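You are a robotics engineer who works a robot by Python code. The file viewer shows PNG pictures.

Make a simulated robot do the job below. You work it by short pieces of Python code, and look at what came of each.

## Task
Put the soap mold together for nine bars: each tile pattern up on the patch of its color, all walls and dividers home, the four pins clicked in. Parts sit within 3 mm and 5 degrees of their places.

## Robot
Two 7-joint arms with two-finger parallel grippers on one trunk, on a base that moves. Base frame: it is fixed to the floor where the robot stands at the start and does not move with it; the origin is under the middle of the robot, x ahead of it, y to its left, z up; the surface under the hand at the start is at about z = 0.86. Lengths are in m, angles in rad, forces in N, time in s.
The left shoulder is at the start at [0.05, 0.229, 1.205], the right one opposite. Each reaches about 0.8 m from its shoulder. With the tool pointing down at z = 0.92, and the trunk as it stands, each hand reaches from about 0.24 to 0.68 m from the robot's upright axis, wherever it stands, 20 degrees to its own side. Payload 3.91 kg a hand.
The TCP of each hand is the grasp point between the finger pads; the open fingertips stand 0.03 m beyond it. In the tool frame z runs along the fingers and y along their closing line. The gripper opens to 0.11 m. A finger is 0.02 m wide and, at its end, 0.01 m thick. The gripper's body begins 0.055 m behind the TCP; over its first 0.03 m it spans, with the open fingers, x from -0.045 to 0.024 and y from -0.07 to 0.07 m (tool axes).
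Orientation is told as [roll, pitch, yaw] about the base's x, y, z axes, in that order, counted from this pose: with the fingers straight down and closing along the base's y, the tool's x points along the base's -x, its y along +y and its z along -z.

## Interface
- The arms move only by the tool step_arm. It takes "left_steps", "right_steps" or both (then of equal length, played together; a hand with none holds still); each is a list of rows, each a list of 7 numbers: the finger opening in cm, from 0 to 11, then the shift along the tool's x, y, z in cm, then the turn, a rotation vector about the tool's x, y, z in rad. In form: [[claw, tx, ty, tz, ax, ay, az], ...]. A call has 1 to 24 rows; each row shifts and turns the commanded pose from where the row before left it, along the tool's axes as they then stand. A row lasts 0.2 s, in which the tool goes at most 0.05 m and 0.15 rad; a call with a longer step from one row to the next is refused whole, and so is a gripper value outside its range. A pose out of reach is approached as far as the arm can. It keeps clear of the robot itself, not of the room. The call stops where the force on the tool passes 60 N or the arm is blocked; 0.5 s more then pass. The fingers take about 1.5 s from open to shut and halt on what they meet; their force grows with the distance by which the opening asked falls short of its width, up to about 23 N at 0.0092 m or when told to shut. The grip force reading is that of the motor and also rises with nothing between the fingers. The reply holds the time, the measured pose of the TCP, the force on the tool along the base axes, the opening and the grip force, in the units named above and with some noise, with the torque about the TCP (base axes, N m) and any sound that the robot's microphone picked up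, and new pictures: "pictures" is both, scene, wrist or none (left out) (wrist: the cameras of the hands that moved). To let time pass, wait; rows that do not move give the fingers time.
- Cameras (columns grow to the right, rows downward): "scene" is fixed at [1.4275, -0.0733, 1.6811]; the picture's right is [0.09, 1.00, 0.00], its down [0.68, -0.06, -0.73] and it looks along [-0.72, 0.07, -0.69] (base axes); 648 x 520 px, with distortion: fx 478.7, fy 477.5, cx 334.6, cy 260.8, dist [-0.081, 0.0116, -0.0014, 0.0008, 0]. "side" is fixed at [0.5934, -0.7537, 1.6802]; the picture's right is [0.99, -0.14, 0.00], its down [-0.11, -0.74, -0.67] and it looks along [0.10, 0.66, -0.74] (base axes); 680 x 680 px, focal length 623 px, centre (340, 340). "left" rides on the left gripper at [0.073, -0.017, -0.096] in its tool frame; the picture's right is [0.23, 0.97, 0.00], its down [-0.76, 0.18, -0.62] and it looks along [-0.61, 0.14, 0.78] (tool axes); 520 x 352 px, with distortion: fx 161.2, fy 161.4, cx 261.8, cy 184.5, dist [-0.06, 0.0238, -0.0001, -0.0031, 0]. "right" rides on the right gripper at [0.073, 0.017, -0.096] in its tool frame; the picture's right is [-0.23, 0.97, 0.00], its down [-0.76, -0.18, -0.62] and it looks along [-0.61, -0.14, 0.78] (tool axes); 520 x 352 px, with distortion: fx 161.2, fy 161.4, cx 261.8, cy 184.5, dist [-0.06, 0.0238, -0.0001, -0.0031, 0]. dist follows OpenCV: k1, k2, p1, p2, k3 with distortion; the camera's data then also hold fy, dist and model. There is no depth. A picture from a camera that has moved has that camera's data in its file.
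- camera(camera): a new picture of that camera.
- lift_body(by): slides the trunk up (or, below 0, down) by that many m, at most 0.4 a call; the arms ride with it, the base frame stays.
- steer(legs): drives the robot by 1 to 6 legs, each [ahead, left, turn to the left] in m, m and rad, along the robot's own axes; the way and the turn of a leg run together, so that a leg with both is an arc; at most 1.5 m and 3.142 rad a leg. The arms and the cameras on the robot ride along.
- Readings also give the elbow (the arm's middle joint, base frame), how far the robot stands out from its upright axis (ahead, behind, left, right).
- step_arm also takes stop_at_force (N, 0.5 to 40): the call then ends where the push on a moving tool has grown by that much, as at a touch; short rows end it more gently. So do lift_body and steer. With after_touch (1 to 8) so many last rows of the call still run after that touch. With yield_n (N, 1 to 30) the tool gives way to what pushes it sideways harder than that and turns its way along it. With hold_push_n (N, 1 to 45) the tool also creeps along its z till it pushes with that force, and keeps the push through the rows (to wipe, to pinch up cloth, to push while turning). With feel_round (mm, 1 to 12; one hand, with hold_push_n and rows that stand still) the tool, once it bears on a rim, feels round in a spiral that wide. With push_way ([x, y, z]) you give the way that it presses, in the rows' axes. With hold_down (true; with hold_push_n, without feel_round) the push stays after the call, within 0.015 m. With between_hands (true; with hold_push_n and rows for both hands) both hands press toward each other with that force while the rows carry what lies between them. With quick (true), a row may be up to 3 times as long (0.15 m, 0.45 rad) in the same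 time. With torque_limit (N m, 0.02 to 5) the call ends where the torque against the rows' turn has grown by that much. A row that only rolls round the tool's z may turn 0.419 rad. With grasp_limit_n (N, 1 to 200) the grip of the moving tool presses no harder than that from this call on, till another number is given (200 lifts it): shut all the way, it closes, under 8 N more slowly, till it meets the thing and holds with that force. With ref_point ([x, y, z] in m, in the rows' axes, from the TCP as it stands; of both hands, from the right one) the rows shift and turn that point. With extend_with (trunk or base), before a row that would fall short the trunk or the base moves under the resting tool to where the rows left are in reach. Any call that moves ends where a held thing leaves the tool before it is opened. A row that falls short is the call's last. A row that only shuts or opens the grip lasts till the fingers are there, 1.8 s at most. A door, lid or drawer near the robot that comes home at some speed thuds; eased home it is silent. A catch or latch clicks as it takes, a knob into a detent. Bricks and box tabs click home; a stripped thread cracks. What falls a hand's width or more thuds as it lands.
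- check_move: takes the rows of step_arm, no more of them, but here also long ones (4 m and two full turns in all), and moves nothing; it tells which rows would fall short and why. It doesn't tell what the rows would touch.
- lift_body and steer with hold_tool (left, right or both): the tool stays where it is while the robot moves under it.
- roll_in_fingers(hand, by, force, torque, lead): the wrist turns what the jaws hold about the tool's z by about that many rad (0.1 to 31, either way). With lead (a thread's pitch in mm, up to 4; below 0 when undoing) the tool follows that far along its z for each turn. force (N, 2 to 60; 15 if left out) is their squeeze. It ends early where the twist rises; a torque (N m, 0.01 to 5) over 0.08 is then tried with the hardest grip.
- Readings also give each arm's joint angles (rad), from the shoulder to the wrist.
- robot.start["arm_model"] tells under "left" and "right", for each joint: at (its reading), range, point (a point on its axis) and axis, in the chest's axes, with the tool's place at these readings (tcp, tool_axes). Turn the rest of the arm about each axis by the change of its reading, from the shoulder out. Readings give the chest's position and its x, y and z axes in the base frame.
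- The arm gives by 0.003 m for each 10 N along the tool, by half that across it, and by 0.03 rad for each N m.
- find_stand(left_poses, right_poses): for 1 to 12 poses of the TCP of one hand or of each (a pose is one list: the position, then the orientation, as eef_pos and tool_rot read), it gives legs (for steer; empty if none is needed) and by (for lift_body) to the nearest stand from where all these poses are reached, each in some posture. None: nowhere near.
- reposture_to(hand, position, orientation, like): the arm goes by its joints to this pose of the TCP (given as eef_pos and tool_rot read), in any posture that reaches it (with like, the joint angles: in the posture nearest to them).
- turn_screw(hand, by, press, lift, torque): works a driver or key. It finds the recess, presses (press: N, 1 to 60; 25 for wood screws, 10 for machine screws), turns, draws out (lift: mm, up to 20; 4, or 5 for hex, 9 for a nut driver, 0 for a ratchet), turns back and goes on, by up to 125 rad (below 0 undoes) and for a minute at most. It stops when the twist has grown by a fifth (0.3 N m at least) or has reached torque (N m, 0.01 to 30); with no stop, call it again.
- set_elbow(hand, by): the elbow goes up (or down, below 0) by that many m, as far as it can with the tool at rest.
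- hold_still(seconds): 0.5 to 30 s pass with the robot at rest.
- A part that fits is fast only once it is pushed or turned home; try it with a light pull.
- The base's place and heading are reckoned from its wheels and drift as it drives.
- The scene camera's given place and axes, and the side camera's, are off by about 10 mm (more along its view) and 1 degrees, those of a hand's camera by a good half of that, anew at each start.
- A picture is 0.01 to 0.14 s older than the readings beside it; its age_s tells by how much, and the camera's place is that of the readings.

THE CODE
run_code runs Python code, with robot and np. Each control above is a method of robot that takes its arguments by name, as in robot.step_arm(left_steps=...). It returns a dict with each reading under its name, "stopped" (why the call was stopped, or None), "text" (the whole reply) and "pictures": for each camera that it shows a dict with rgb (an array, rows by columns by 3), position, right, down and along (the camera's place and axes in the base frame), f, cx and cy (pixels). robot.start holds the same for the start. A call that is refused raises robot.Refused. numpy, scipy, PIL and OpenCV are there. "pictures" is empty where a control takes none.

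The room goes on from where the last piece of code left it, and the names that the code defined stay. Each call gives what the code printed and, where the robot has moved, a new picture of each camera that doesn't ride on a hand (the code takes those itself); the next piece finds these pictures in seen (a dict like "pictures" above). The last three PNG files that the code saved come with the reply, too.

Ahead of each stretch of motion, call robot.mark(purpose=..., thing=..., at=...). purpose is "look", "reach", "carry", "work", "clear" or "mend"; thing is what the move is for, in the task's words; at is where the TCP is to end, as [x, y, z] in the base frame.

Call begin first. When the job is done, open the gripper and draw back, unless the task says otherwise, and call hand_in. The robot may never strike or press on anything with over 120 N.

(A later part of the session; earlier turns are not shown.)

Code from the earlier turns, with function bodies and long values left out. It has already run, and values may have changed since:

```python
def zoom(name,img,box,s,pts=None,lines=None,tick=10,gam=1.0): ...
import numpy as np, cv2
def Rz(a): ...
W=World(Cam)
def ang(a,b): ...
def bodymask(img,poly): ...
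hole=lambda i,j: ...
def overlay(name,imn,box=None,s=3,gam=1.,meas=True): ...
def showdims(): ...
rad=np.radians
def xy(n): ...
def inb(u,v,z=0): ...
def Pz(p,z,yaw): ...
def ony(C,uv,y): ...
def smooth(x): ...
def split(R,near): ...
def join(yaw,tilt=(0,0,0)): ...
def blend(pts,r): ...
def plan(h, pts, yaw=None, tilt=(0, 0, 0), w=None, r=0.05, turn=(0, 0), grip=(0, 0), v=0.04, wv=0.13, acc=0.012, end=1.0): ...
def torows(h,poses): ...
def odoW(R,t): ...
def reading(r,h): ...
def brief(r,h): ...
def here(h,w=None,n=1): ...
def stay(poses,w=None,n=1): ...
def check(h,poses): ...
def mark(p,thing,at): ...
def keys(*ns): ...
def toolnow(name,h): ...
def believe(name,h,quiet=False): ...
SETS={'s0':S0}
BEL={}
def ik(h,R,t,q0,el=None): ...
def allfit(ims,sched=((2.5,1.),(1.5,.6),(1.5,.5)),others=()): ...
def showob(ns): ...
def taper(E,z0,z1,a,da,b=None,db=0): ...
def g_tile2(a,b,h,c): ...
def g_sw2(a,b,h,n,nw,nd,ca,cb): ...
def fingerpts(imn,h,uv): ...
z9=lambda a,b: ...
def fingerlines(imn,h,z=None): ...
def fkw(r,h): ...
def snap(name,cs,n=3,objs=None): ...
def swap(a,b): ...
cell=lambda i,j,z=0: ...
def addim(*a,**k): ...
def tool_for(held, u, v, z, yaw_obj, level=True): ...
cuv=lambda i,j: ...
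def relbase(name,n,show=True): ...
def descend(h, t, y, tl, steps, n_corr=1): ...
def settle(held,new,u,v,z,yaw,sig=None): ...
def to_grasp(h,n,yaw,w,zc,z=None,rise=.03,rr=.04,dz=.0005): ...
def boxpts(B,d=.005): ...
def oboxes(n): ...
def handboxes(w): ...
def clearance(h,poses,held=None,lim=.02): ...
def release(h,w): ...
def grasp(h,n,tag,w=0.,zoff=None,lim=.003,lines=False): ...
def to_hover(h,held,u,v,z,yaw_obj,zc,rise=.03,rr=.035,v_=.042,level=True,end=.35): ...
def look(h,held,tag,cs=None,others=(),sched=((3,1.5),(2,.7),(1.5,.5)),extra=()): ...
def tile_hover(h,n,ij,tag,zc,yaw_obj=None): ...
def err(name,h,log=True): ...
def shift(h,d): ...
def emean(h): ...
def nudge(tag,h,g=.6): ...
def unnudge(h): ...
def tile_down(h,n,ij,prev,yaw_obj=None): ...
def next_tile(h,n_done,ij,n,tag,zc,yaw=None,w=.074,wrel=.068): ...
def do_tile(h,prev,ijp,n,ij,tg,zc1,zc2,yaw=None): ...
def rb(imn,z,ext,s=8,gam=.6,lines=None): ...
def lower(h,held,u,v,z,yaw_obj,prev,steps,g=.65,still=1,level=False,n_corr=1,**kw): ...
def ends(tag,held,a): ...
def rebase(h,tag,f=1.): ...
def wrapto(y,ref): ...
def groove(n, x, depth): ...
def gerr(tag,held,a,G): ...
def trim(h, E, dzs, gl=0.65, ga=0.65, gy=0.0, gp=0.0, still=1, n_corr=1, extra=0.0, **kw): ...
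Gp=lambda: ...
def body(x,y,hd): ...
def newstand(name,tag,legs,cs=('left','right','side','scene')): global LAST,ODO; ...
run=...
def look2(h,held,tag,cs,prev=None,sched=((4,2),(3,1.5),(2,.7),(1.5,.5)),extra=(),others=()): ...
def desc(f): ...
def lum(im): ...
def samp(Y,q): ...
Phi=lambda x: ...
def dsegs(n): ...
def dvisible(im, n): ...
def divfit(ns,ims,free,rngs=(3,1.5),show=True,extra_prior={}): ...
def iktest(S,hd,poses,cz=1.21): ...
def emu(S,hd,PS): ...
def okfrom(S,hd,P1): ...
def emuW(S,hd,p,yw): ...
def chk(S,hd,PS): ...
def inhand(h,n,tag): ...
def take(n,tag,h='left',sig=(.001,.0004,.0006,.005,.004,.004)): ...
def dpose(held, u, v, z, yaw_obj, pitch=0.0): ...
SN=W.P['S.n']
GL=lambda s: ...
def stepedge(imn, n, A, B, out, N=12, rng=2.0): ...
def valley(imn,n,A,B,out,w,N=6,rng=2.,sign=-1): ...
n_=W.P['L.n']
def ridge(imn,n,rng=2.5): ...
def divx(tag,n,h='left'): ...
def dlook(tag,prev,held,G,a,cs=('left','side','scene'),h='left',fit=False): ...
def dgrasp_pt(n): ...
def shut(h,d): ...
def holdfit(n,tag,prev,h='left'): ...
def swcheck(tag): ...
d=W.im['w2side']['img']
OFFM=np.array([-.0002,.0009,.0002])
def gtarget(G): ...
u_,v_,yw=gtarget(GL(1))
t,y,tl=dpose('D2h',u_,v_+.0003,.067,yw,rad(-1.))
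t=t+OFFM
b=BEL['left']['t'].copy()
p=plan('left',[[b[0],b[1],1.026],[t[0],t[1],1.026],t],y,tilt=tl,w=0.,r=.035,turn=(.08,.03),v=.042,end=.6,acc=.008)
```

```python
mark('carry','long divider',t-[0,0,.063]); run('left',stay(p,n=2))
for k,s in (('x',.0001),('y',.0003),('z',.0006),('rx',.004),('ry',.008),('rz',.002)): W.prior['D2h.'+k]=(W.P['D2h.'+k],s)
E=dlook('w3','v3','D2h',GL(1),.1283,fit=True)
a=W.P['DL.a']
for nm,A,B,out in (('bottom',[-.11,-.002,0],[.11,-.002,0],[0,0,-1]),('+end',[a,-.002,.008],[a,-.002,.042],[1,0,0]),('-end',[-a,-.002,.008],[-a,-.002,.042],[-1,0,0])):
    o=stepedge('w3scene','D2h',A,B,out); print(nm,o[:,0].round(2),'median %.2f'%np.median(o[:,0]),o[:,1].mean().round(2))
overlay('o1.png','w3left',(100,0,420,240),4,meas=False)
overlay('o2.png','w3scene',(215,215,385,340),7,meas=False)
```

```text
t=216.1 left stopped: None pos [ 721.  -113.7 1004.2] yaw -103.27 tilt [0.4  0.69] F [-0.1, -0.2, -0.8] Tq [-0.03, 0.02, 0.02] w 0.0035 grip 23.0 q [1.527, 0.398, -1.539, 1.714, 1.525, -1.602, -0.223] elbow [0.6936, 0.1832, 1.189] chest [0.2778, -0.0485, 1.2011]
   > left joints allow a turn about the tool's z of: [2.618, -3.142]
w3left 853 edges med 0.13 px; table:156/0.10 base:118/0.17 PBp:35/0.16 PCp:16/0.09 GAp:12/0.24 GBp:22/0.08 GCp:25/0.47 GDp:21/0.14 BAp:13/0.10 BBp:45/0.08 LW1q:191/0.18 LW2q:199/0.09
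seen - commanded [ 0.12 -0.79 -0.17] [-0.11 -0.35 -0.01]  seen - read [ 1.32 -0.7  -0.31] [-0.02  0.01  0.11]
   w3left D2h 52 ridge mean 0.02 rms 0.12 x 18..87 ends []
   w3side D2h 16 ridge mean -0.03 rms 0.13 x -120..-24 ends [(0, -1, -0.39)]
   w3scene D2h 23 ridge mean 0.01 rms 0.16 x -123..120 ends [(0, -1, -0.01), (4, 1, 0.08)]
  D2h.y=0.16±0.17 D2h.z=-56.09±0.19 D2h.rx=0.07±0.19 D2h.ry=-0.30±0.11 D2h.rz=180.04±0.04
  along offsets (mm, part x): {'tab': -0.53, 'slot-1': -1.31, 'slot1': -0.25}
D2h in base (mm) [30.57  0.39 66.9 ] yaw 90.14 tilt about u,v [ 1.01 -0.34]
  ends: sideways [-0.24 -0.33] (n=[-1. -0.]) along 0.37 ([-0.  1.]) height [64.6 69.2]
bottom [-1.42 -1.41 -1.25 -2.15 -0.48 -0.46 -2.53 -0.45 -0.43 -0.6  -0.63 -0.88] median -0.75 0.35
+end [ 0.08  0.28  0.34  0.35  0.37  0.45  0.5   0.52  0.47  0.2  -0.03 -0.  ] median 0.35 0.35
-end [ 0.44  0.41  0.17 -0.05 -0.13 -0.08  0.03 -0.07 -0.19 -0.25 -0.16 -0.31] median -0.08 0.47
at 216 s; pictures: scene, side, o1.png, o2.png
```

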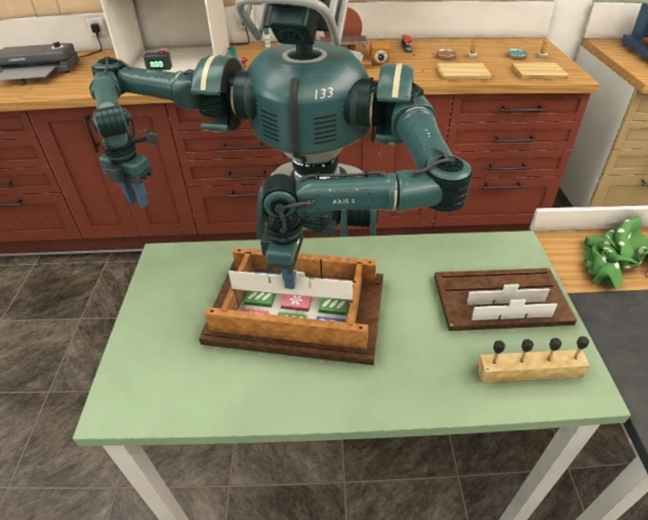

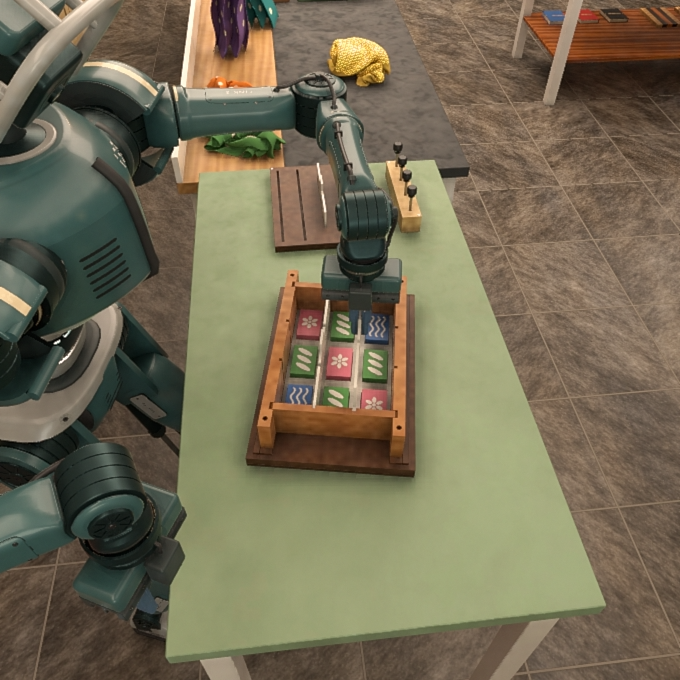

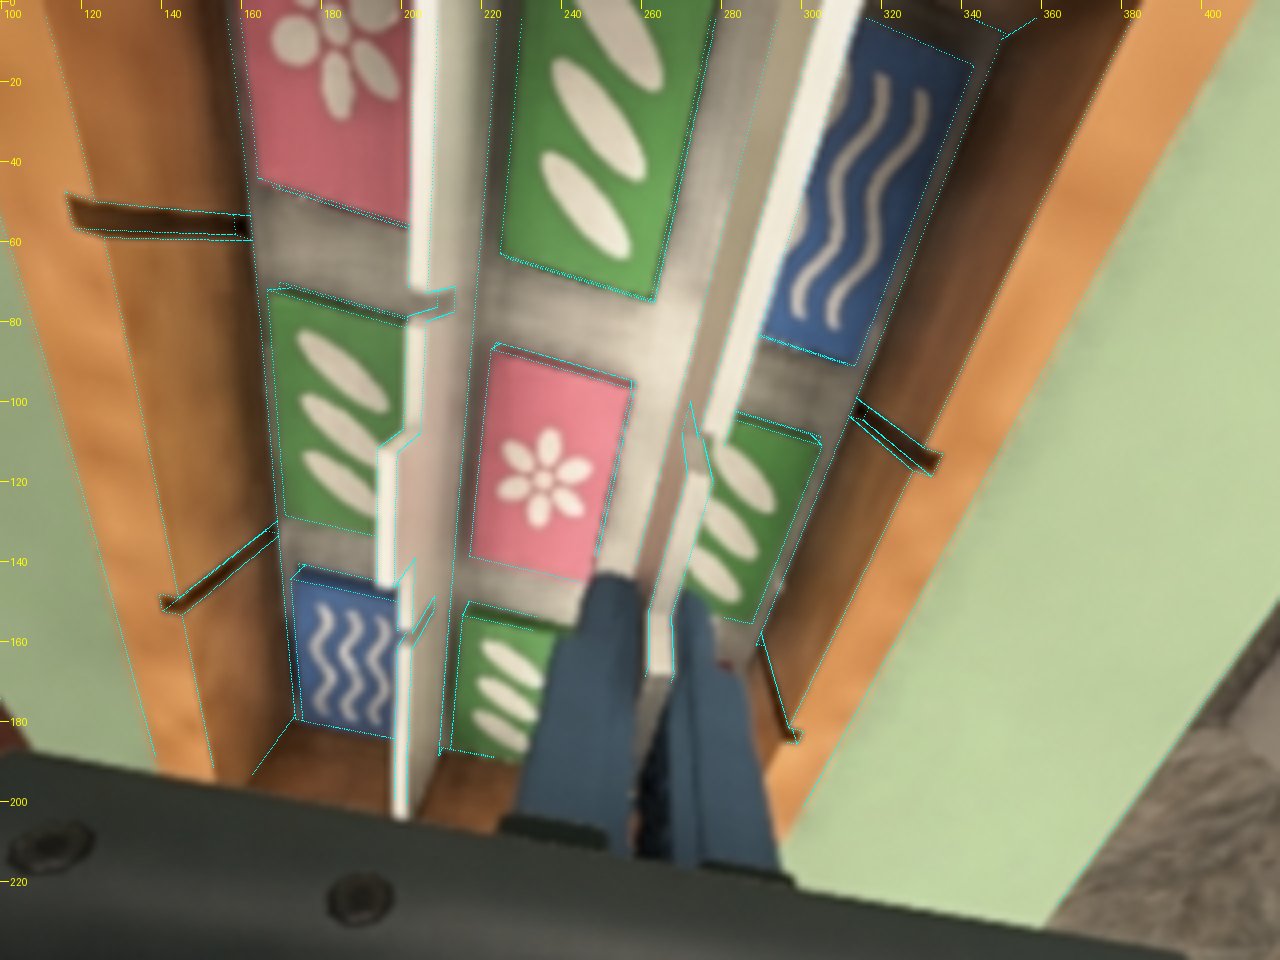

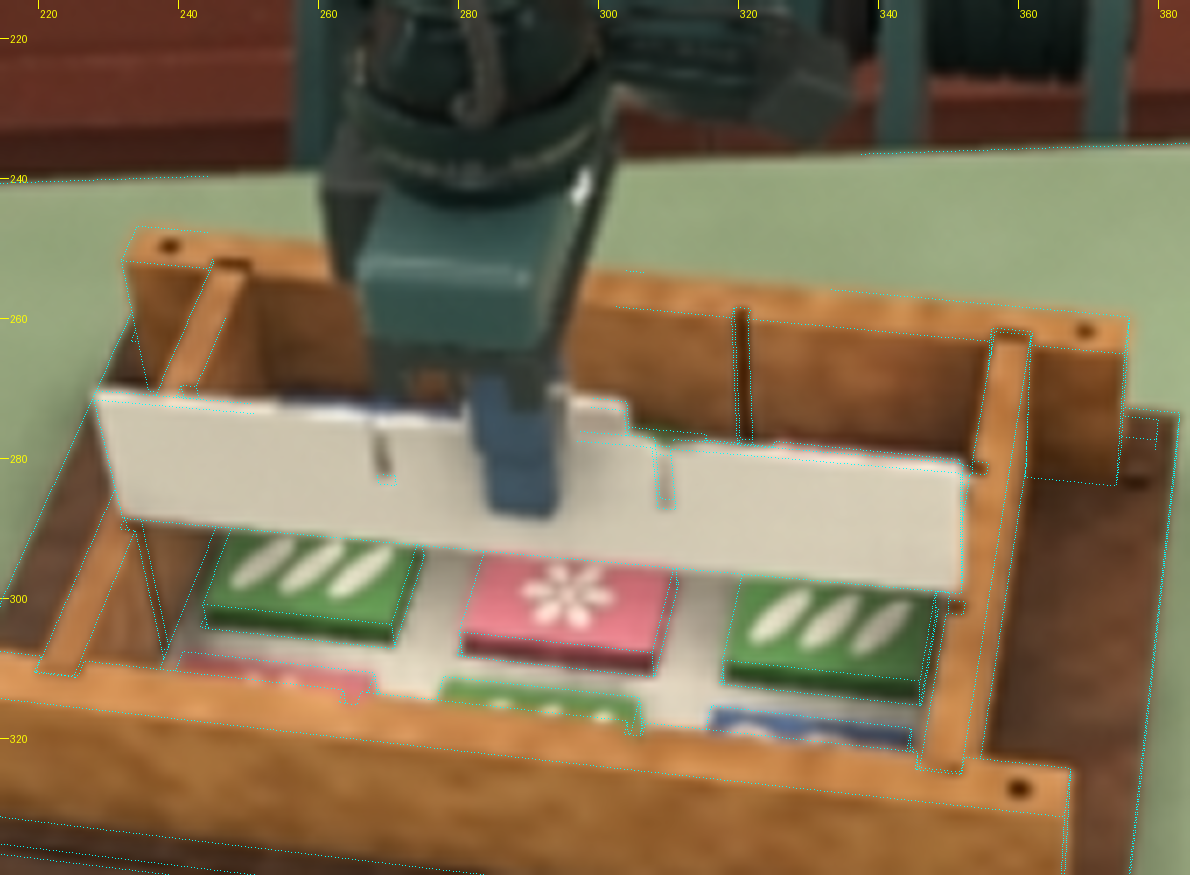

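```python
W.P['D2h.x']+=.0003
trim('left',E,[2,1.3],gl=.5,ga=0,still=1)
E=dlook('w4','w3','D2h',GL(1),.1283)
```

```text
t=216.8 left stopped: None pos [ 721.7 -114.8 1001.4] yaw -103.27 tilt [0.4  0.69] F [-0.4, 0.5, -0.3] Tq [0.01, -0.03, -0.02] w 0.0035 grip 23.2 q [1.522, 0.398, -1.543, 1.716, 1.518, -1.597, -0.222] elbow [0.6957, 0.1828, 1.1865] chest [0.2778, -0.0485, 1.2011]
   > left joints allow a turn about the tool's z of: [2.618, -3.142]
w4left 842 edges med 0.15 px; table:144/0.13 base:115/0.14 PBp:33/0.17 PCp:17/0.09 GAp:11/0.30 GBp:24/0.17 GCp:23/0.43 GDp:19/0.10 BAp:19/0.08 BBp:42/0.12 LW1q:190/0.20 LW2q:205/0.12
seen - commanded [-0.48 -0.95  0.16] [-0.1  -0.38 -0.01]  seen - read [-0.13  0.12 -0.57] [-0.01 -0.02  0.08]
   w4left ridge residual px: 0.07 | 0.00   w4side ridge residual px: -0.26 | -0.09   w4scene ridge residual px: 0.16 | 0.08
  along offsets (mm, part x): {'tab': -0.21, 'slot-1': -0.96, 'slot1': -0.04}
D2h in base (mm) [29.91 -0.19 63.93] yaw 90.14 tilt about u,v [ 1.02 -0.37]
  ends: sideways [0.41 0.33] (n=[-1. -0.]) along -0.21 ([-0.  1.]) height [61.6 66.2]
at 217 s; pictures: scene, side
```

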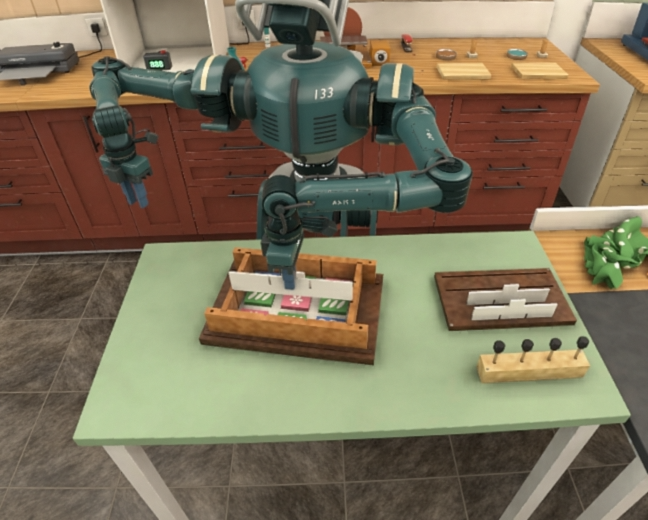

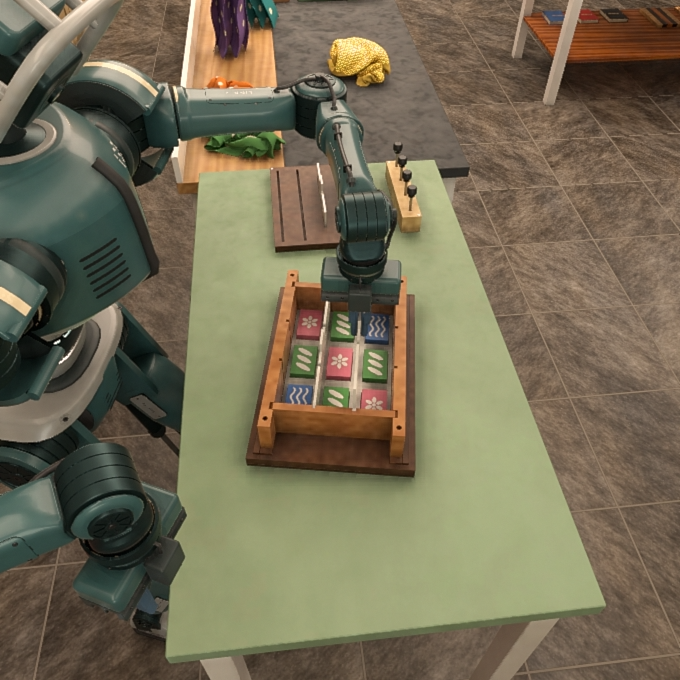

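```python
E['al']-=.0003
trim('left',E,[.7,.9,1,1,.8],gl=.6,ga=.6,still=1,stop_at_force=3)
E=dlook('w5','w4','D2h',GL(1),.1283)
```

```text
t=218.2 left stopped: None pos [ 721.2 -115.3  996.2] yaw -103.27 tilt [0.4  0.69] F [0.4, -0.8, 0.1] Tq [0.01, 0.0, 0.01] w 0.0035 grip 23.0 q [1.517, 0.4, -1.548, 1.714, 1.511, -1.592, -0.223] elbow [0.6935, 0.1825, 1.1879] chest [0.2778, -0.0486, 1.2011]
   > left joints allow a turn about the tool's z of: [2.618, -3.142]
w5left 860 edges med 0.14 px; table:149/0.12 base:109/0.13 PBp:34/0.18 PCp:16/0.11 GAp:12/0.21 GBp:26/0.17 GCp:24/0.45 GDp:22/0.13 BAp:18/0.05 BBp:49/0.09 LW1q:192/0.20 LW2q:209/0.11
seen - commanded [-0.11 -0.75  0.48] [-0.09 -0.35 -0.01]  seen - read [0.99 0.95 0.38] [-0.02 -0.03  0.04]
   w5left ridge residual px: 0.07 | 0.02   w5side ridge residual px: -0.23 | -0.09   w5scene ridge residual px: 0.26 | 0.65
  along offsets (mm, part x): {'tab': -0.25, 'slot-1': -0.88, 'slot1': 0.0}
D2h in base (mm) [30.42  0.38 59.84] yaw 90.13 tilt about u,v [ 1.02 -0.34]
  ends: sideways [-0.09 -0.19] (n=[-1. -0.]) along 0.37 ([-0.  1.]) height [57.6 62.1]
at 218 s; pictures: scene, side
```

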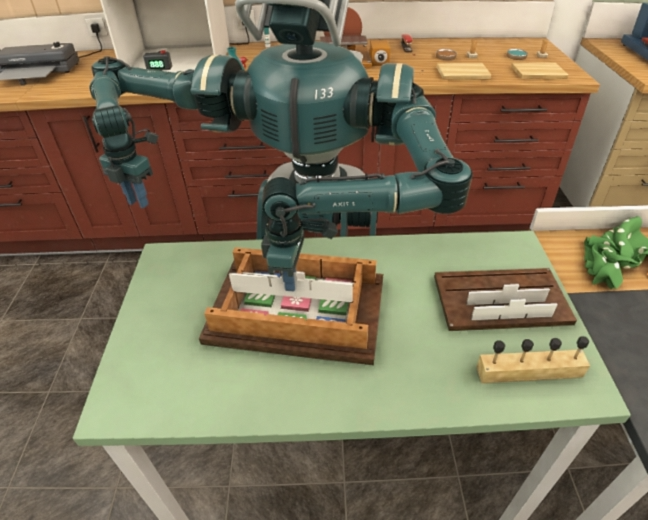

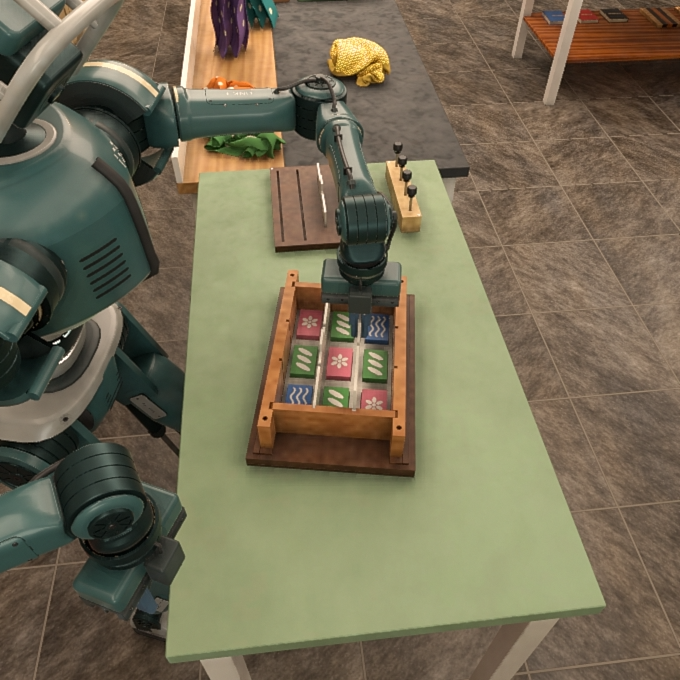

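```python
trim('left',E,[1.2,1,1,1,1],gl=.3,ga=1.,still=1,stop_at_force=3)
E=dlook('w6','w5','D2h',GL(1),.1283)
```

```text
t=219.6 left stopped: None pos [ 721.1 -113.   990.8] yaw -103.27 tilt [0.4  0.69] F [-0.5, 0.7, -0.7] Tq [-0.02, -0.02, -0.01] w 0.0035 grip 23.1 q [1.504, 0.401, -1.553, 1.719, 1.499, -1.583, -0.222] elbow [0.6952, 0.1834, 1.1832] chest [0.2778, -0.0485, 1.2011]
   > left joints allow a turn about the tool's z of: [2.618, -3.142]
w6left 845 edges med 0.12 px; table:138/0.11 base:100/0.16 PBp:35/0.15 PCp:16/0.07 GAp:21/0.14 GBp:27/0.14 GCp:23/0.63 GDp:20/0.06 BAp:21/0.06 BBp:47/0.10 LW1q:187/0.20 LW2q:210/0.08
seen - commanded [-0.88 -0.3  -0.28] [-0.12 -0.34 -0.01]  seen - read [ 0.43 -1.   -0.04] [-0.05 -0.02  0.04]
   w6left ridge residual px: 0.09 | 0.01   w6side ridge residual px: -0.18 | -0.16   w6scene ridge residual px: 0.01 | -0.34
  along offsets (mm, part x): {'tab': -0.24, 'slot-1': -0.97, 'slot1': -0.17}
D2h in base (mm) [29.52  0.26 53.89] yaw 90.14 tilt about u,v [ 1.   -0.34]
  ends: sideways [0.8  0.72] (n=[-1. -0.]) along 0.24 ([-0.  1.]) height [51.6 56.1]
at 220 s; pictures: scene, side
```

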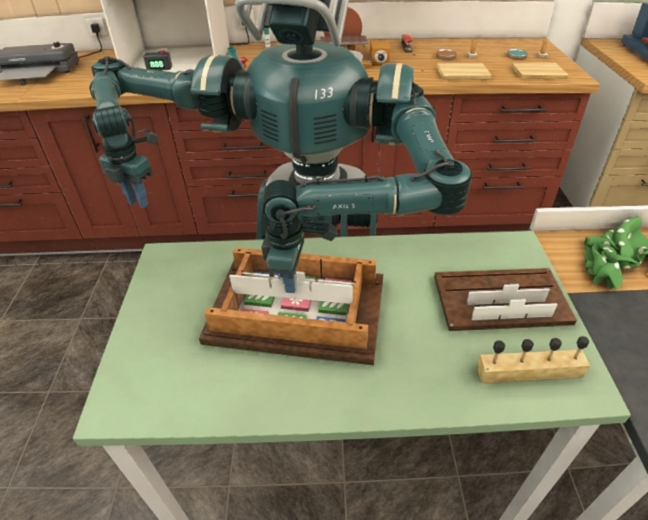

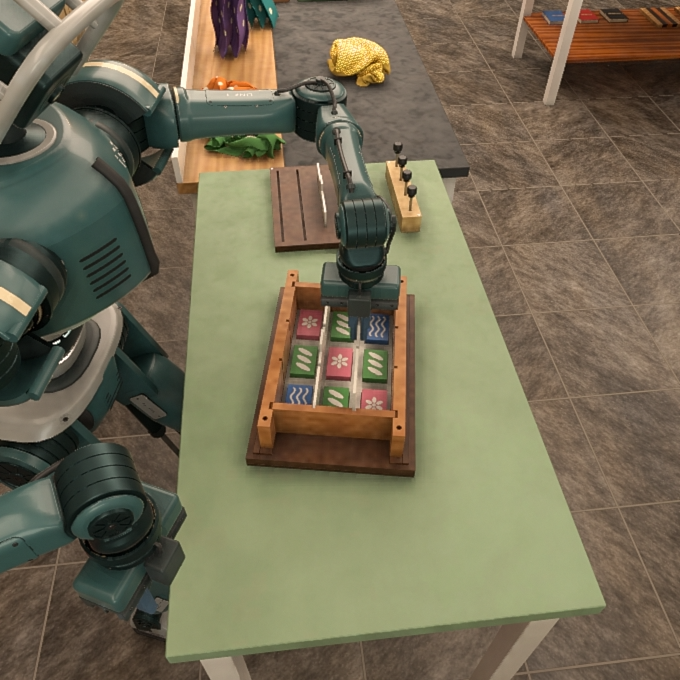

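```python
E['al']=-.0008
trim('left',E,[3,4,5,5,5,5,5,5,4,3,2,1.5,1.2,1,1,.8],gl=0,ga=1,gy=0,gp=1,still=0,n_corr=4,stop_at_force=6)
E=dlook('w7','w6','D2h',GL(1),.1283)
```

```text
t=223.2 left stopped: None pos [ 720.9 -114.8  941.6] yaw -103.26 tilt [-0.06 -0.23] F [0.3, 0.2, 2.3] Tq [0.11, 0.0, -0.01] w 0.0035 grip 23.2 q [1.415, 0.401, -1.595, 1.691, 1.417, -1.501, -0.241] elbow [0.6898, 0.1851, 1.1556] chest [0.2776, -0.0485, 1.2012]
   > left joints allow a turn about the tool's z of: [2.618, -3.491]
w7left 931 edges med 0.15 px; table:93/0.13 base:131/0.13 PBp:60/0.20 PCp:3/0.17 GAp:19/0.38 GBp:43/0.18 GCp:23/0.71 GDp:19/0.13 BAp:5/0.06 BBp:45/0.08 LW1q:237/0.27 LW2q:253/0.10
seen - commanded [-0.31 -1.5   1.66] [ 0.03 -0.05 -0.09]  seen - read [ 1.01  0.19 -0.31] [-0.07 -0.08 -0.01]
   w7left ridge residual px: 0.14 | 0.09   w7side ridge residual px: -0.15 | -0.14   w7scene ridge residual px: 0.08 | 0.08
  along offsets (mm, part x): {'tab': -0.26, 'slot-1': -0.36, 'slot1': -0.09}
D2h in base (mm) [30.04 -0.88  4.34] yaw 90.05 tilt about u,v [ 0.08 -0.02]
  ends: sideways [0.48 0.02] (n=[-1. -0.]) along -0.90 ([-0.  1.]) height [4.2 4.5]
at 223 s; pictures: scene, side
```

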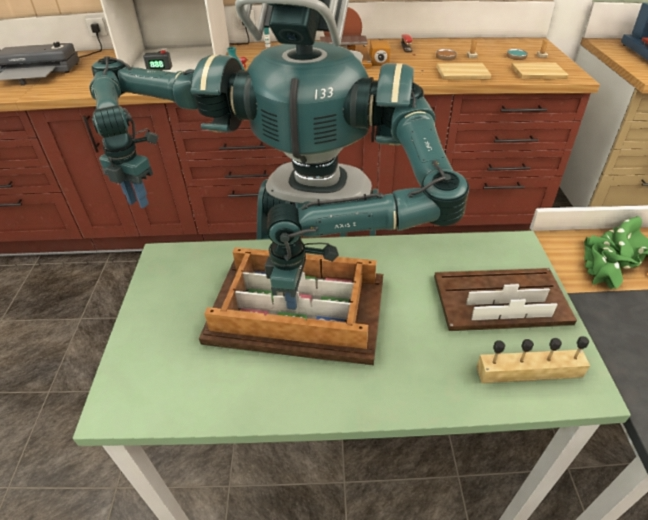

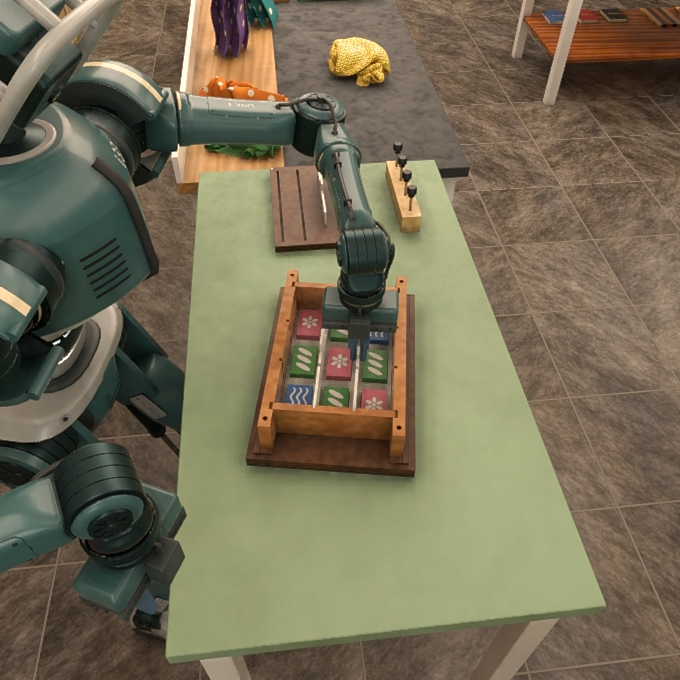

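```python
E['al']=-.0010
mark('work','long divider',BEL['left']['t'])
trim('left',E,[-.6,-.6],gl=0,ga=1,still=1,n_corr=2)
E=dlook('w8','w7','D2h',GL(1),.1283)
```

```text
t=223.9 left stopped: None pos [ 720.8 -112.9  940.1] yaw -103.26 tilt [-0.06 -0.23] F [-0.5, 0.5, -0.5] Tq [0.12, 0.02, 0.02] w 0.0035 grip 23.0 q [1.415, 0.405, -1.595, 1.693, 1.419, -1.501, -0.241] elbow [0.6867, 0.1893, 1.1554] chest [0.2778, -0.0485, 1.2011]
   > left joints allow a turn about the tool's z of: [2.618, -3.491]
w8left 929 edges med 0.16 px; table:95/0.11 base:126/0.16 PBp:57/0.21 PCp:3/0.35 GAp:23/0.31 GBp:45/0.25 GCp:25/0.64 GDp:20/0.12 BAp:6/0.10 BBp:40/0.11 LW1q:229/0.26 LW2q:260/0.12
seen - commanded [-0.39 -1.34  0.57] [ 0.01 -0.02 -0.05]  seen - read [ 1.41 -0.61  1.14] [-0.08 -0.1   0.01]
   w8left ridge residual px: 0.14 | 0.07   w8side ridge residual px: -0.19 | -0.17   w8scene ridge residual px: 0.09 | 0.04
  along offsets (mm, part x): {'tab': -0.27, 'slot-1': -0.45, 'slot1': -0.26}
D2h in base (mm) [29.9   0.23  4.45] yaw 90.08 tilt about u,v [ 0.05 -0.  ]
  ends: sideways [0.54 0.22] (n=[-1. -0.]) along 0.22 ([-0.  1.]) height [4.3 4.6]
at 224 s; pictures: scene, side
```

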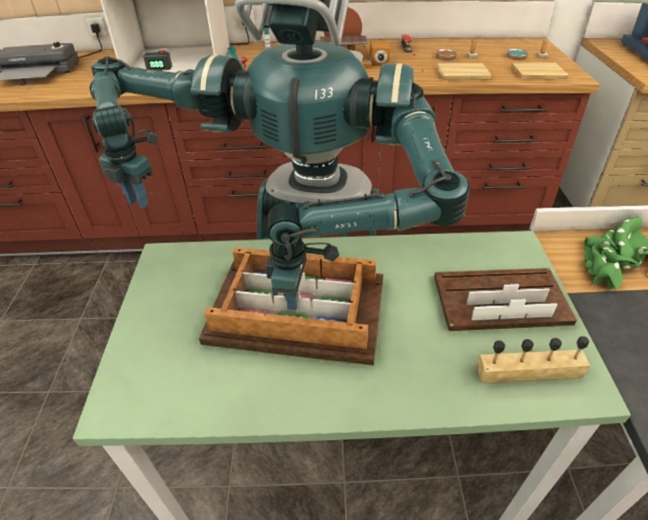

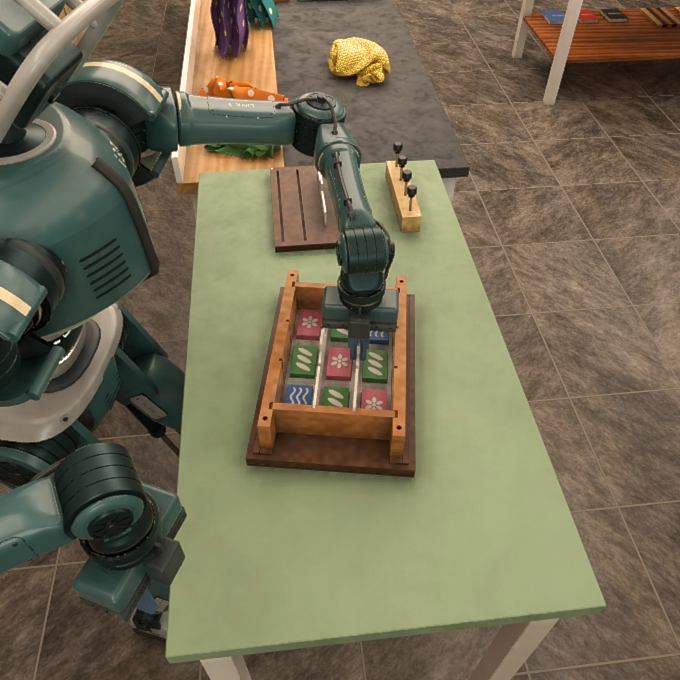

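```python
OFF=np.array([-.0006,.0003,.0002])
l,yw,tl=relbase('w8','D2h')
mark('clear','long divider',BEL['left']['t']+[0,0,.06]); release('left',.02)
settle('D2h','D2p',l[0],l[1]-.0002,.0045,rad(90),sig=[.001,.001,.0007,.02,.002,.005])
b=BEL['left']['t'].copy(); g=dgrasp_pt('D3')+OFF
p=plan('left',[[b[0],b[1],1.005],[g[0],g[1],1.005],g],rad(-92.5),w=.02,r=.035,turn=(.06,.06),v=.044,end=.5)
print(len(p)); check('left',p); clearance('left',p)
mark('reach','short divider',g); run('left',stay(p,n=1))
look2('left',None,'x1',['left','side','scene'],'w2')
ob=divfit(['D3'],['x1left','x1side','x1scene','u5left'],['D3.'+k for k in('x','y','rz','rx')],rngs=(3,1.5))
inhand('left','D3','x1')
ob=divfit(['D1p','D2p'],['x1side','x1scene'],keys('D1p','D2p'))
W.fit(['x1side','x1scene'],['SW1p.y','SW1p.rz','SW2p.y','SW2p.rz','LW1q.x','LW1q.y','LW2q.x','LW2q.y','LW1q.rz','LW2q.rz'],((2,.7),(1.5,.5))); showob(['SW1p','SW2p','LW1q','LW2q']); W.report('x1side'); W.report('x1scene')
overlay('o1.png','x1side',(240,260,420,470),5,meas=False)
overlay('o2.png','x1scene',(195,240,390,370),6,meas=False)
```

```text
D2h in base (mm) [29.9   0.23  4.45] yaw 90.08 tilt about u,v [ 0.05 -0.  ]
19
19 rows: every row is in reach
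clearance (row:mm): {'hand-PBp': '0:20', 'hand-GBp': '0:19', 'hand-D2p': '0:8 1:8 2:7 3:19', 'hand-D3': '14:12 15:7 16:7 17:7 18:7', 'hand-D4': '16:18 17:18 18:18', 'hand-rack': '17:18 18:14'}
t=228.7 left stopped: None pos [725.6 363.9 918.6] yaw -92.66 tilt [0.23 0.17] F [-0.5, 0.2, 0.0] Tq [-0.01, 0.03, 0.01] w 0.0193 grip 0.1 q [1.255, 1.682, -1.587, 1.848, 1.51, -1.243, -1.178] elbow [0.4474, 0.462, 1.2063] chest [0.2788, -0.0489, 1.2013]
   > left joints allow a turn about the tool's z of: [1.745, -4.189]
x1left 373 edges med 0.11 px; table:69/0.11 rack:86/0.07 block:218/0.12
seen - commanded [-0.06 -0.69 -0.2 ] [ 0.08 -0.17 -0.19]  seen - read [ 0.25 -0.98  0.14] [-0.05  0.07 -0.05]
   x1left D3 74 ridge mean 0.03 rms 0.09 x -40..86 ends []
   x1side D3 7 ridge mean -0.03 rms 0.11 x -74..2 ends [(0, -1, 0.11)]
   x1scene D3 11 ridge mean 0.03 rms 0.08 x -80..-23 ends [(0, -1, -0.69)]
   u5left D3 62 ridge mean -0.08 rms 0.11 x -87..89 ends [(0, -1, -0.19), (1, -1, 0.22), (1, 1, -0.12)]
  D3.x=726.33±0.34 D3.y=363.31±0.25 D3.rz=87.52±0.05 D3.rx=0.10±0.36
D3 in hand [ -0.22   0.3  -55.54] yaw -179.79 tilt [0.26 0.09]
   x1side D1p 32 ridge mean -0.00 rms 0.08 x -119..122 ends [(2, -1, -0.02), (2, 1, -0.07)]
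   x1side D2p 33 ridge mean -0.01 rms 0.08 x -119..122 ends [(0, -1, 1.04), (2, -1, -0.63), (4, 1, 0.19)]
   x1scene D1p 37 ridge mean 0.01 rms 0.13 x -123..121 ends [(2, -1, -0.06), (2, 1, -0.14)]
   x1scene D2p 39 ridge mean 0.02 rms 0.10 x -123..118 ends [(0, -1, 1.18), (2, -1, -0.23), (2, 1, 0.03)]
  D1p.x=-29.02±0.60 D1p.y=0.37±0.39 D1p.z=4.76±0.25 D1p.rx=-0.03±0.66 D1p.ry=0.01±0.10 D1p.rz=90.13±0.07 D2p.x=29.93±0.56 D2p.y=0.98±0.43 D2p.z=4.78±0.24 D2p.rx=0.10±0.61 D2p.ry=0.03±0.10 D2p.rz=90.12±0.07
SW1p [ 1.1000e+00 -1.3014e+02  1.0000e-02] [ 0.03  0.   -0.06] sd [1.5  0.07 0.11 0.05 0.03 0.08]
SW2p [4.0000e-01 1.3035e+02 8.0000e-02] [ -0.     0.   180.09] sd [0.18 0.09 0.12 0.05 0.03 0.1 ]
LW1q [-9.59e+01 -5.00e-02  1.00e-02] [ -0.     0.   -89.95] sd [0.06 0.14 0.1  0.03 0.02 0.03]
LW2q [95.68 -0.15  0.16] [ 0.000e+00 -1.000e-02  9.004e+01] sd [0.09 0.16 0.08 0.03 0.02 0.04]
x1side 1925 edges med 0.12 px; table:750/0.12 base:348/0.13 PAp:9/0.09 PBp:21/0.13 PCp:25/0.10 GAp:31/0.23 GBp:17/0.14 GCp:28/0.11 GDp:16/0.16 BAp:9/0.15 BBp:17/0.22 LW1q:150/0.08 LW2q:77/0.14 SW1p:130/0.14 SW2p:74/0.12 rack:134/0.15 block:89/0.08
x1scene 1551 edges med 0.11 px; table:752/0.13 base:168/0.11 PBp:4/0.31 GBp:3/1.60 GCp:2/1.32 GDp:2/1.37 BBp:8/0.95 LW1q:124/0.10 LW2q:127/0.11 SW1p:58/0.09 SW2p:18/0.08 rack:152/0.09 block:133/0.15
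at 229 s; pictures: scene, side, o1.png, o2.png
```

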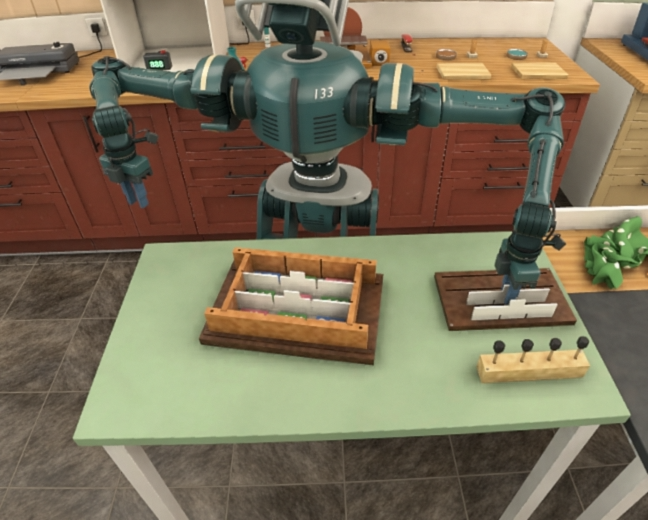

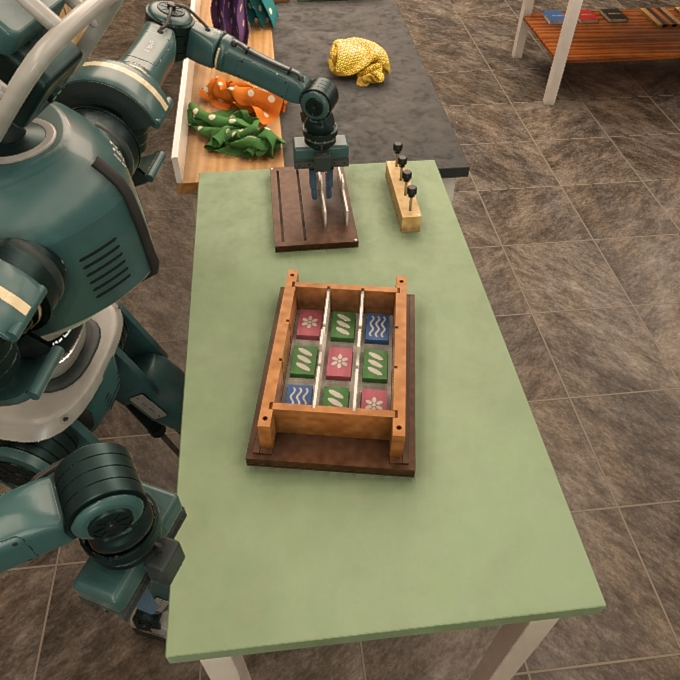

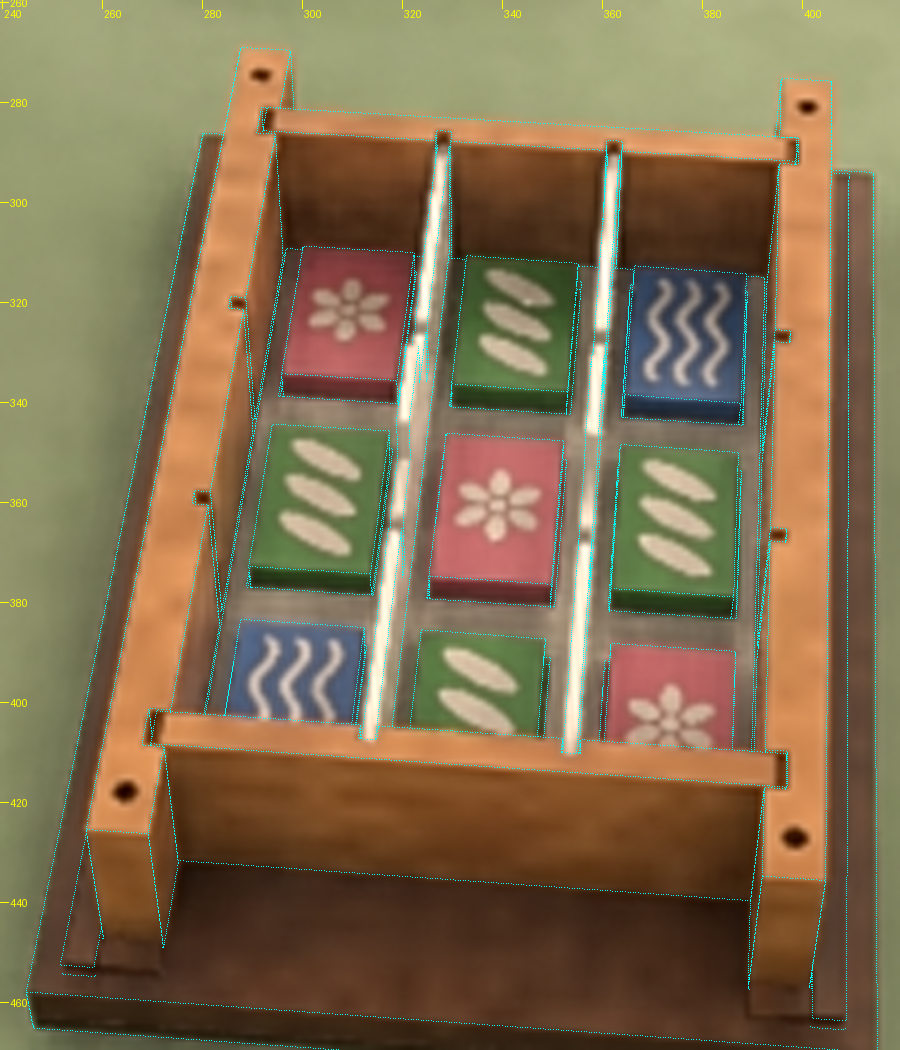

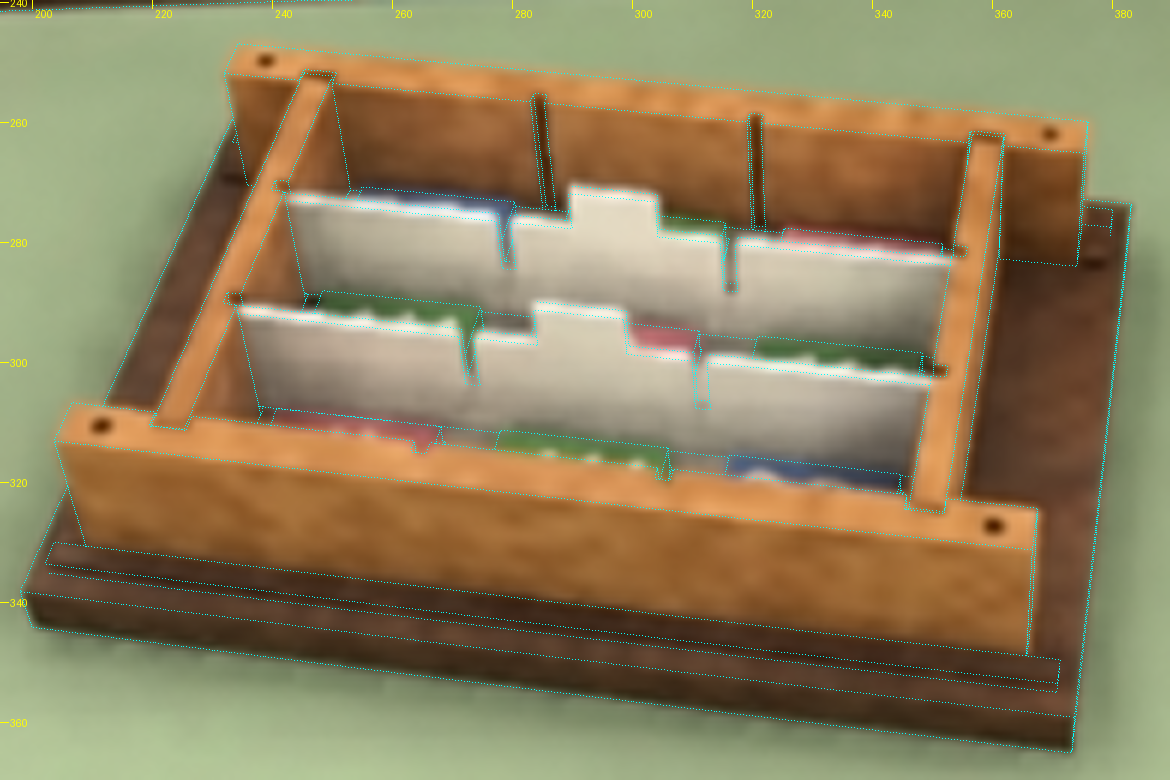

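```python
shut('left',(0,0)); holdfit('D3','x2','x1')
W.P['D2p.y']=0.; W.P['D1p.y']=0.; H=W.P['D.h']
for n in('D1p','D2p'):
    print(n,'slots scene',[np.nanmedian(valley('x2scene',n,[s*n_,0,.03],[s*n_,0,.044],[1,0,0],.004)).round(2) for s in(-1,1)],
     'tab scene',[np.median(stepedge('x2scene',n,[s*.016,-.002,H+.008],[s*.016,-.002,H+.015],[s,0,0],N=4)[:,0]).round(2) for s in(-1,1)])
GS=lambda s:[groove('LW2q',s*n_,W.P['L.b']-W.P['L.nd']),groove('LW1q',-s*n_,W.P['L.b']-W.P['L.nd'])]
print(np.array(GS(-1))*1e3,np.array(GS(1))*1e3)
for i in('w3left','w5left','w8left','v6left'):
  print(i,[(n,s,np.nanmean(valley(i,n,[s*n_,W.P['L.b']-.0015,.06],[s*n_,W.P['L.b']-.0035,.06],[1,0,0],.0053,N=3)).round(2)) for n,s in(('LW1q',1),('LW1q',-1),('LW2q',1),('LW2q',-1))])
```

```text
t=229.5 left stopped: None pos [725.5 363.9 918.5] yaw -92.66 tilt [0.23 0.17] F [-0.2, -0.2, -0.1] Tq [0.0, -0.02, 0.04] w 0.0035 grip 23.2 q [1.255, 1.682, -1.587, 1.85, 1.51, -1.243, -1.178] elbow [0.4474, 0.462, 1.2063] chest [0.2788, -0.0489, 1.2013]
   > left joints allow a turn about the tool's z of: [1.745, -4.189]
x2left 368 edges med 0.10 px; table:66/0.09 rack:89/0.09 block:213/0.11
seen - commanded [-0.15 -0.43 -0.69] [ 0.1  -0.19 -0.16]  seen - read [ 0.25 -0.73 -0.25] [-0.05  0.05 -0.03]
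D3 in hand [ 5.000e-02  3.800e-01 -5.505e+01] yaw -179.82 tilt [0.28 0.1 ]
   x2left D3h 60 ridge mean 0.01 rms 0.07 x 18..86 ends []
   x2side D3h 6 ridge mean -0.06 rms 0.08 x -74..-31 ends [(0, -1, 0.31)]
   x2scene D3h 11 ridge mean -0.01 rms 0.08 x -80..-23 ends [(0, -1, -0.5)]
  D3h.x=0.23±0.46 D3h.y=0.12±0.22 D3h.z=-55.04±0.27 D3h.rx=0.05±0.25 D3h.ry=0.16±0.20 D3h.rz=180.05±0.07
  along offsets (mm, part x): {'tab': 0.18, 'slot-1': -15.26, 'slot1': -10.05}
D3h [ 5.000e-02  1.200e-01 -5.504e+01] [5.0000e-02 1.6000e-01 1.8005e+02] sd [0. 0. 0. 0. 0. 0.]
D1p slots scene [np.float64(-0.42), np.float64(0.09)] tab scene [np.float64(-0.43), np.float64(0.97)]
D2p slots scene [np.float64(0.23), np.float64(-1.4)] tab scene [np.float64(-0.88), np.float64(2.28)]
[[ 9.18341245e+01 -4.21380333e+01  1.54675821e-01]
 [-9.19952782e+01 -4.20296606e+01  6.36411367e-03]] [[ 9.17823125e+01  4.18266870e+01  1.71590713e-01]
 [-9.20627226e+01  4.19350501e+01  1.21431156e-02]]
w3left [('LW1q', 1, np.float64(-0.09)), ('LW1q', -1, np.float64(-0.04)), ('LW2q', 1, np.float64(0.36)), ('LW2q', -1, np.float64(0.16))]
w5left [('LW1q', 1, np.float64(-0.05)), ('LW1q', -1, np.float64(0.03)), ('LW2q', 1, np.float64(0.42)), ('LW2q', -1, np.float64(0.06))]
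w8left [('LW1q', 1, np.float64(-0.1)), ('LW1q', -1, np.float64(-0.4)), ('LW2q', 1, np.float64(0.37)), ('LW2q', -1, np.float64(-0.19))]
v6left [('LW1q', 1, np.float64(-0.07)), ('LW1q', -1, np.float64(-0.04)), ('LW2q', 1, np.float64(0.35)), ('LW2q', -1, np.float64(0.43))]
at 230 s; pictures: scene, side
```

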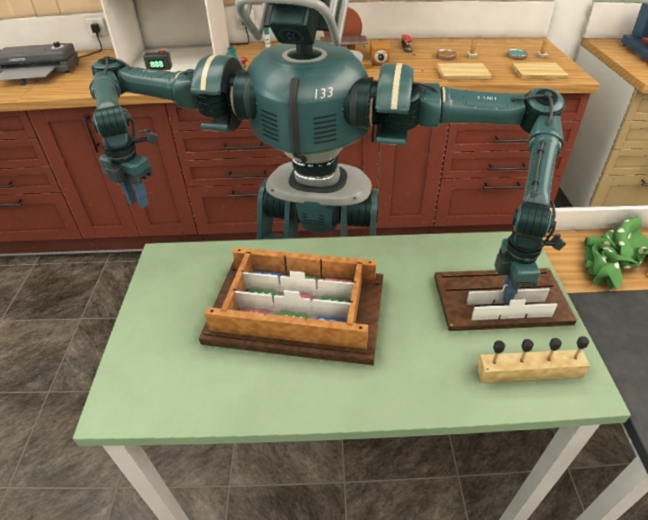

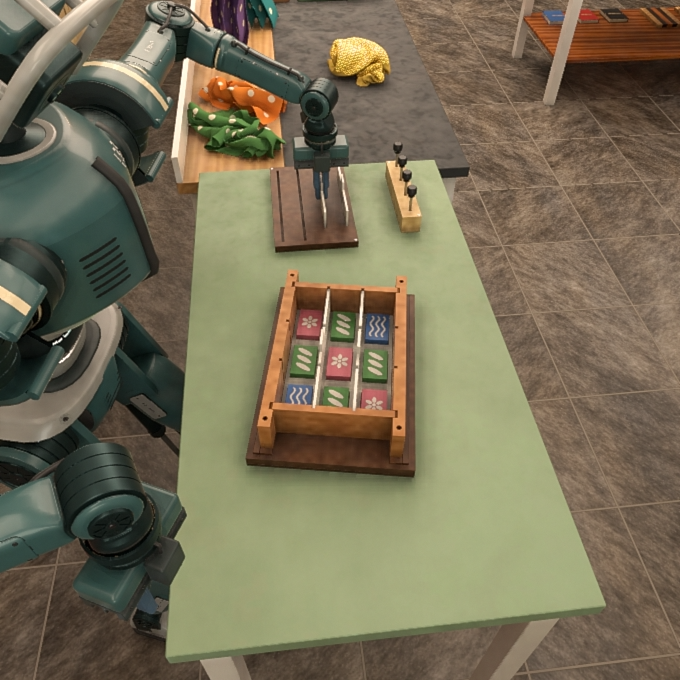

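```python
W.P['LW2q.y']=.0001
u_,v_,yw=gtarget(GS(-1)); yw=wrapto(yw,np.pi); print(u_,v_,np.degrees(yw))
t,y,tl=dpose('D3h',.0004,v_,.0665,yw,rad(1.2)); t=t+OFFM; print(t,np.degrees(y),np.degrees(tl))
b=BEL['left']['t'].copy()
p=plan('left',[[b[0],b[1],1.032],[t[0],t[1],1.032],t],y,tilt=tl,w=0.,r=.035,turn=(.085,.05),v=.042,end=.6,acc=.008)
print(len(p)); check('left',p); clearance('left',p,'D3h')
```

```text
-8.057683282906847e-05 -0.04195720436313697 180.04516616470355
[ 0.68243565 -0.14805186  1.00239385] -13.261619695363388 [ 5.17637723e-02 -1.03976232e+00 -9.86794985e-16]
22
22 rows: every row is in reach
clearance (row:mm): {'hand-rack': '0:17', 'held-table': '0:8 1:17', 'held-rack': '0:-8 1:0 2:17', 'held-LW1q': '19:16 20:8 21:5', 'held-LW2q': '19:20 20:12 21:8', 'held-D1p': '20:15 21:12', 'held-D2p': '20:16 21:13'}
at 230 s; pictures: scene, side
```

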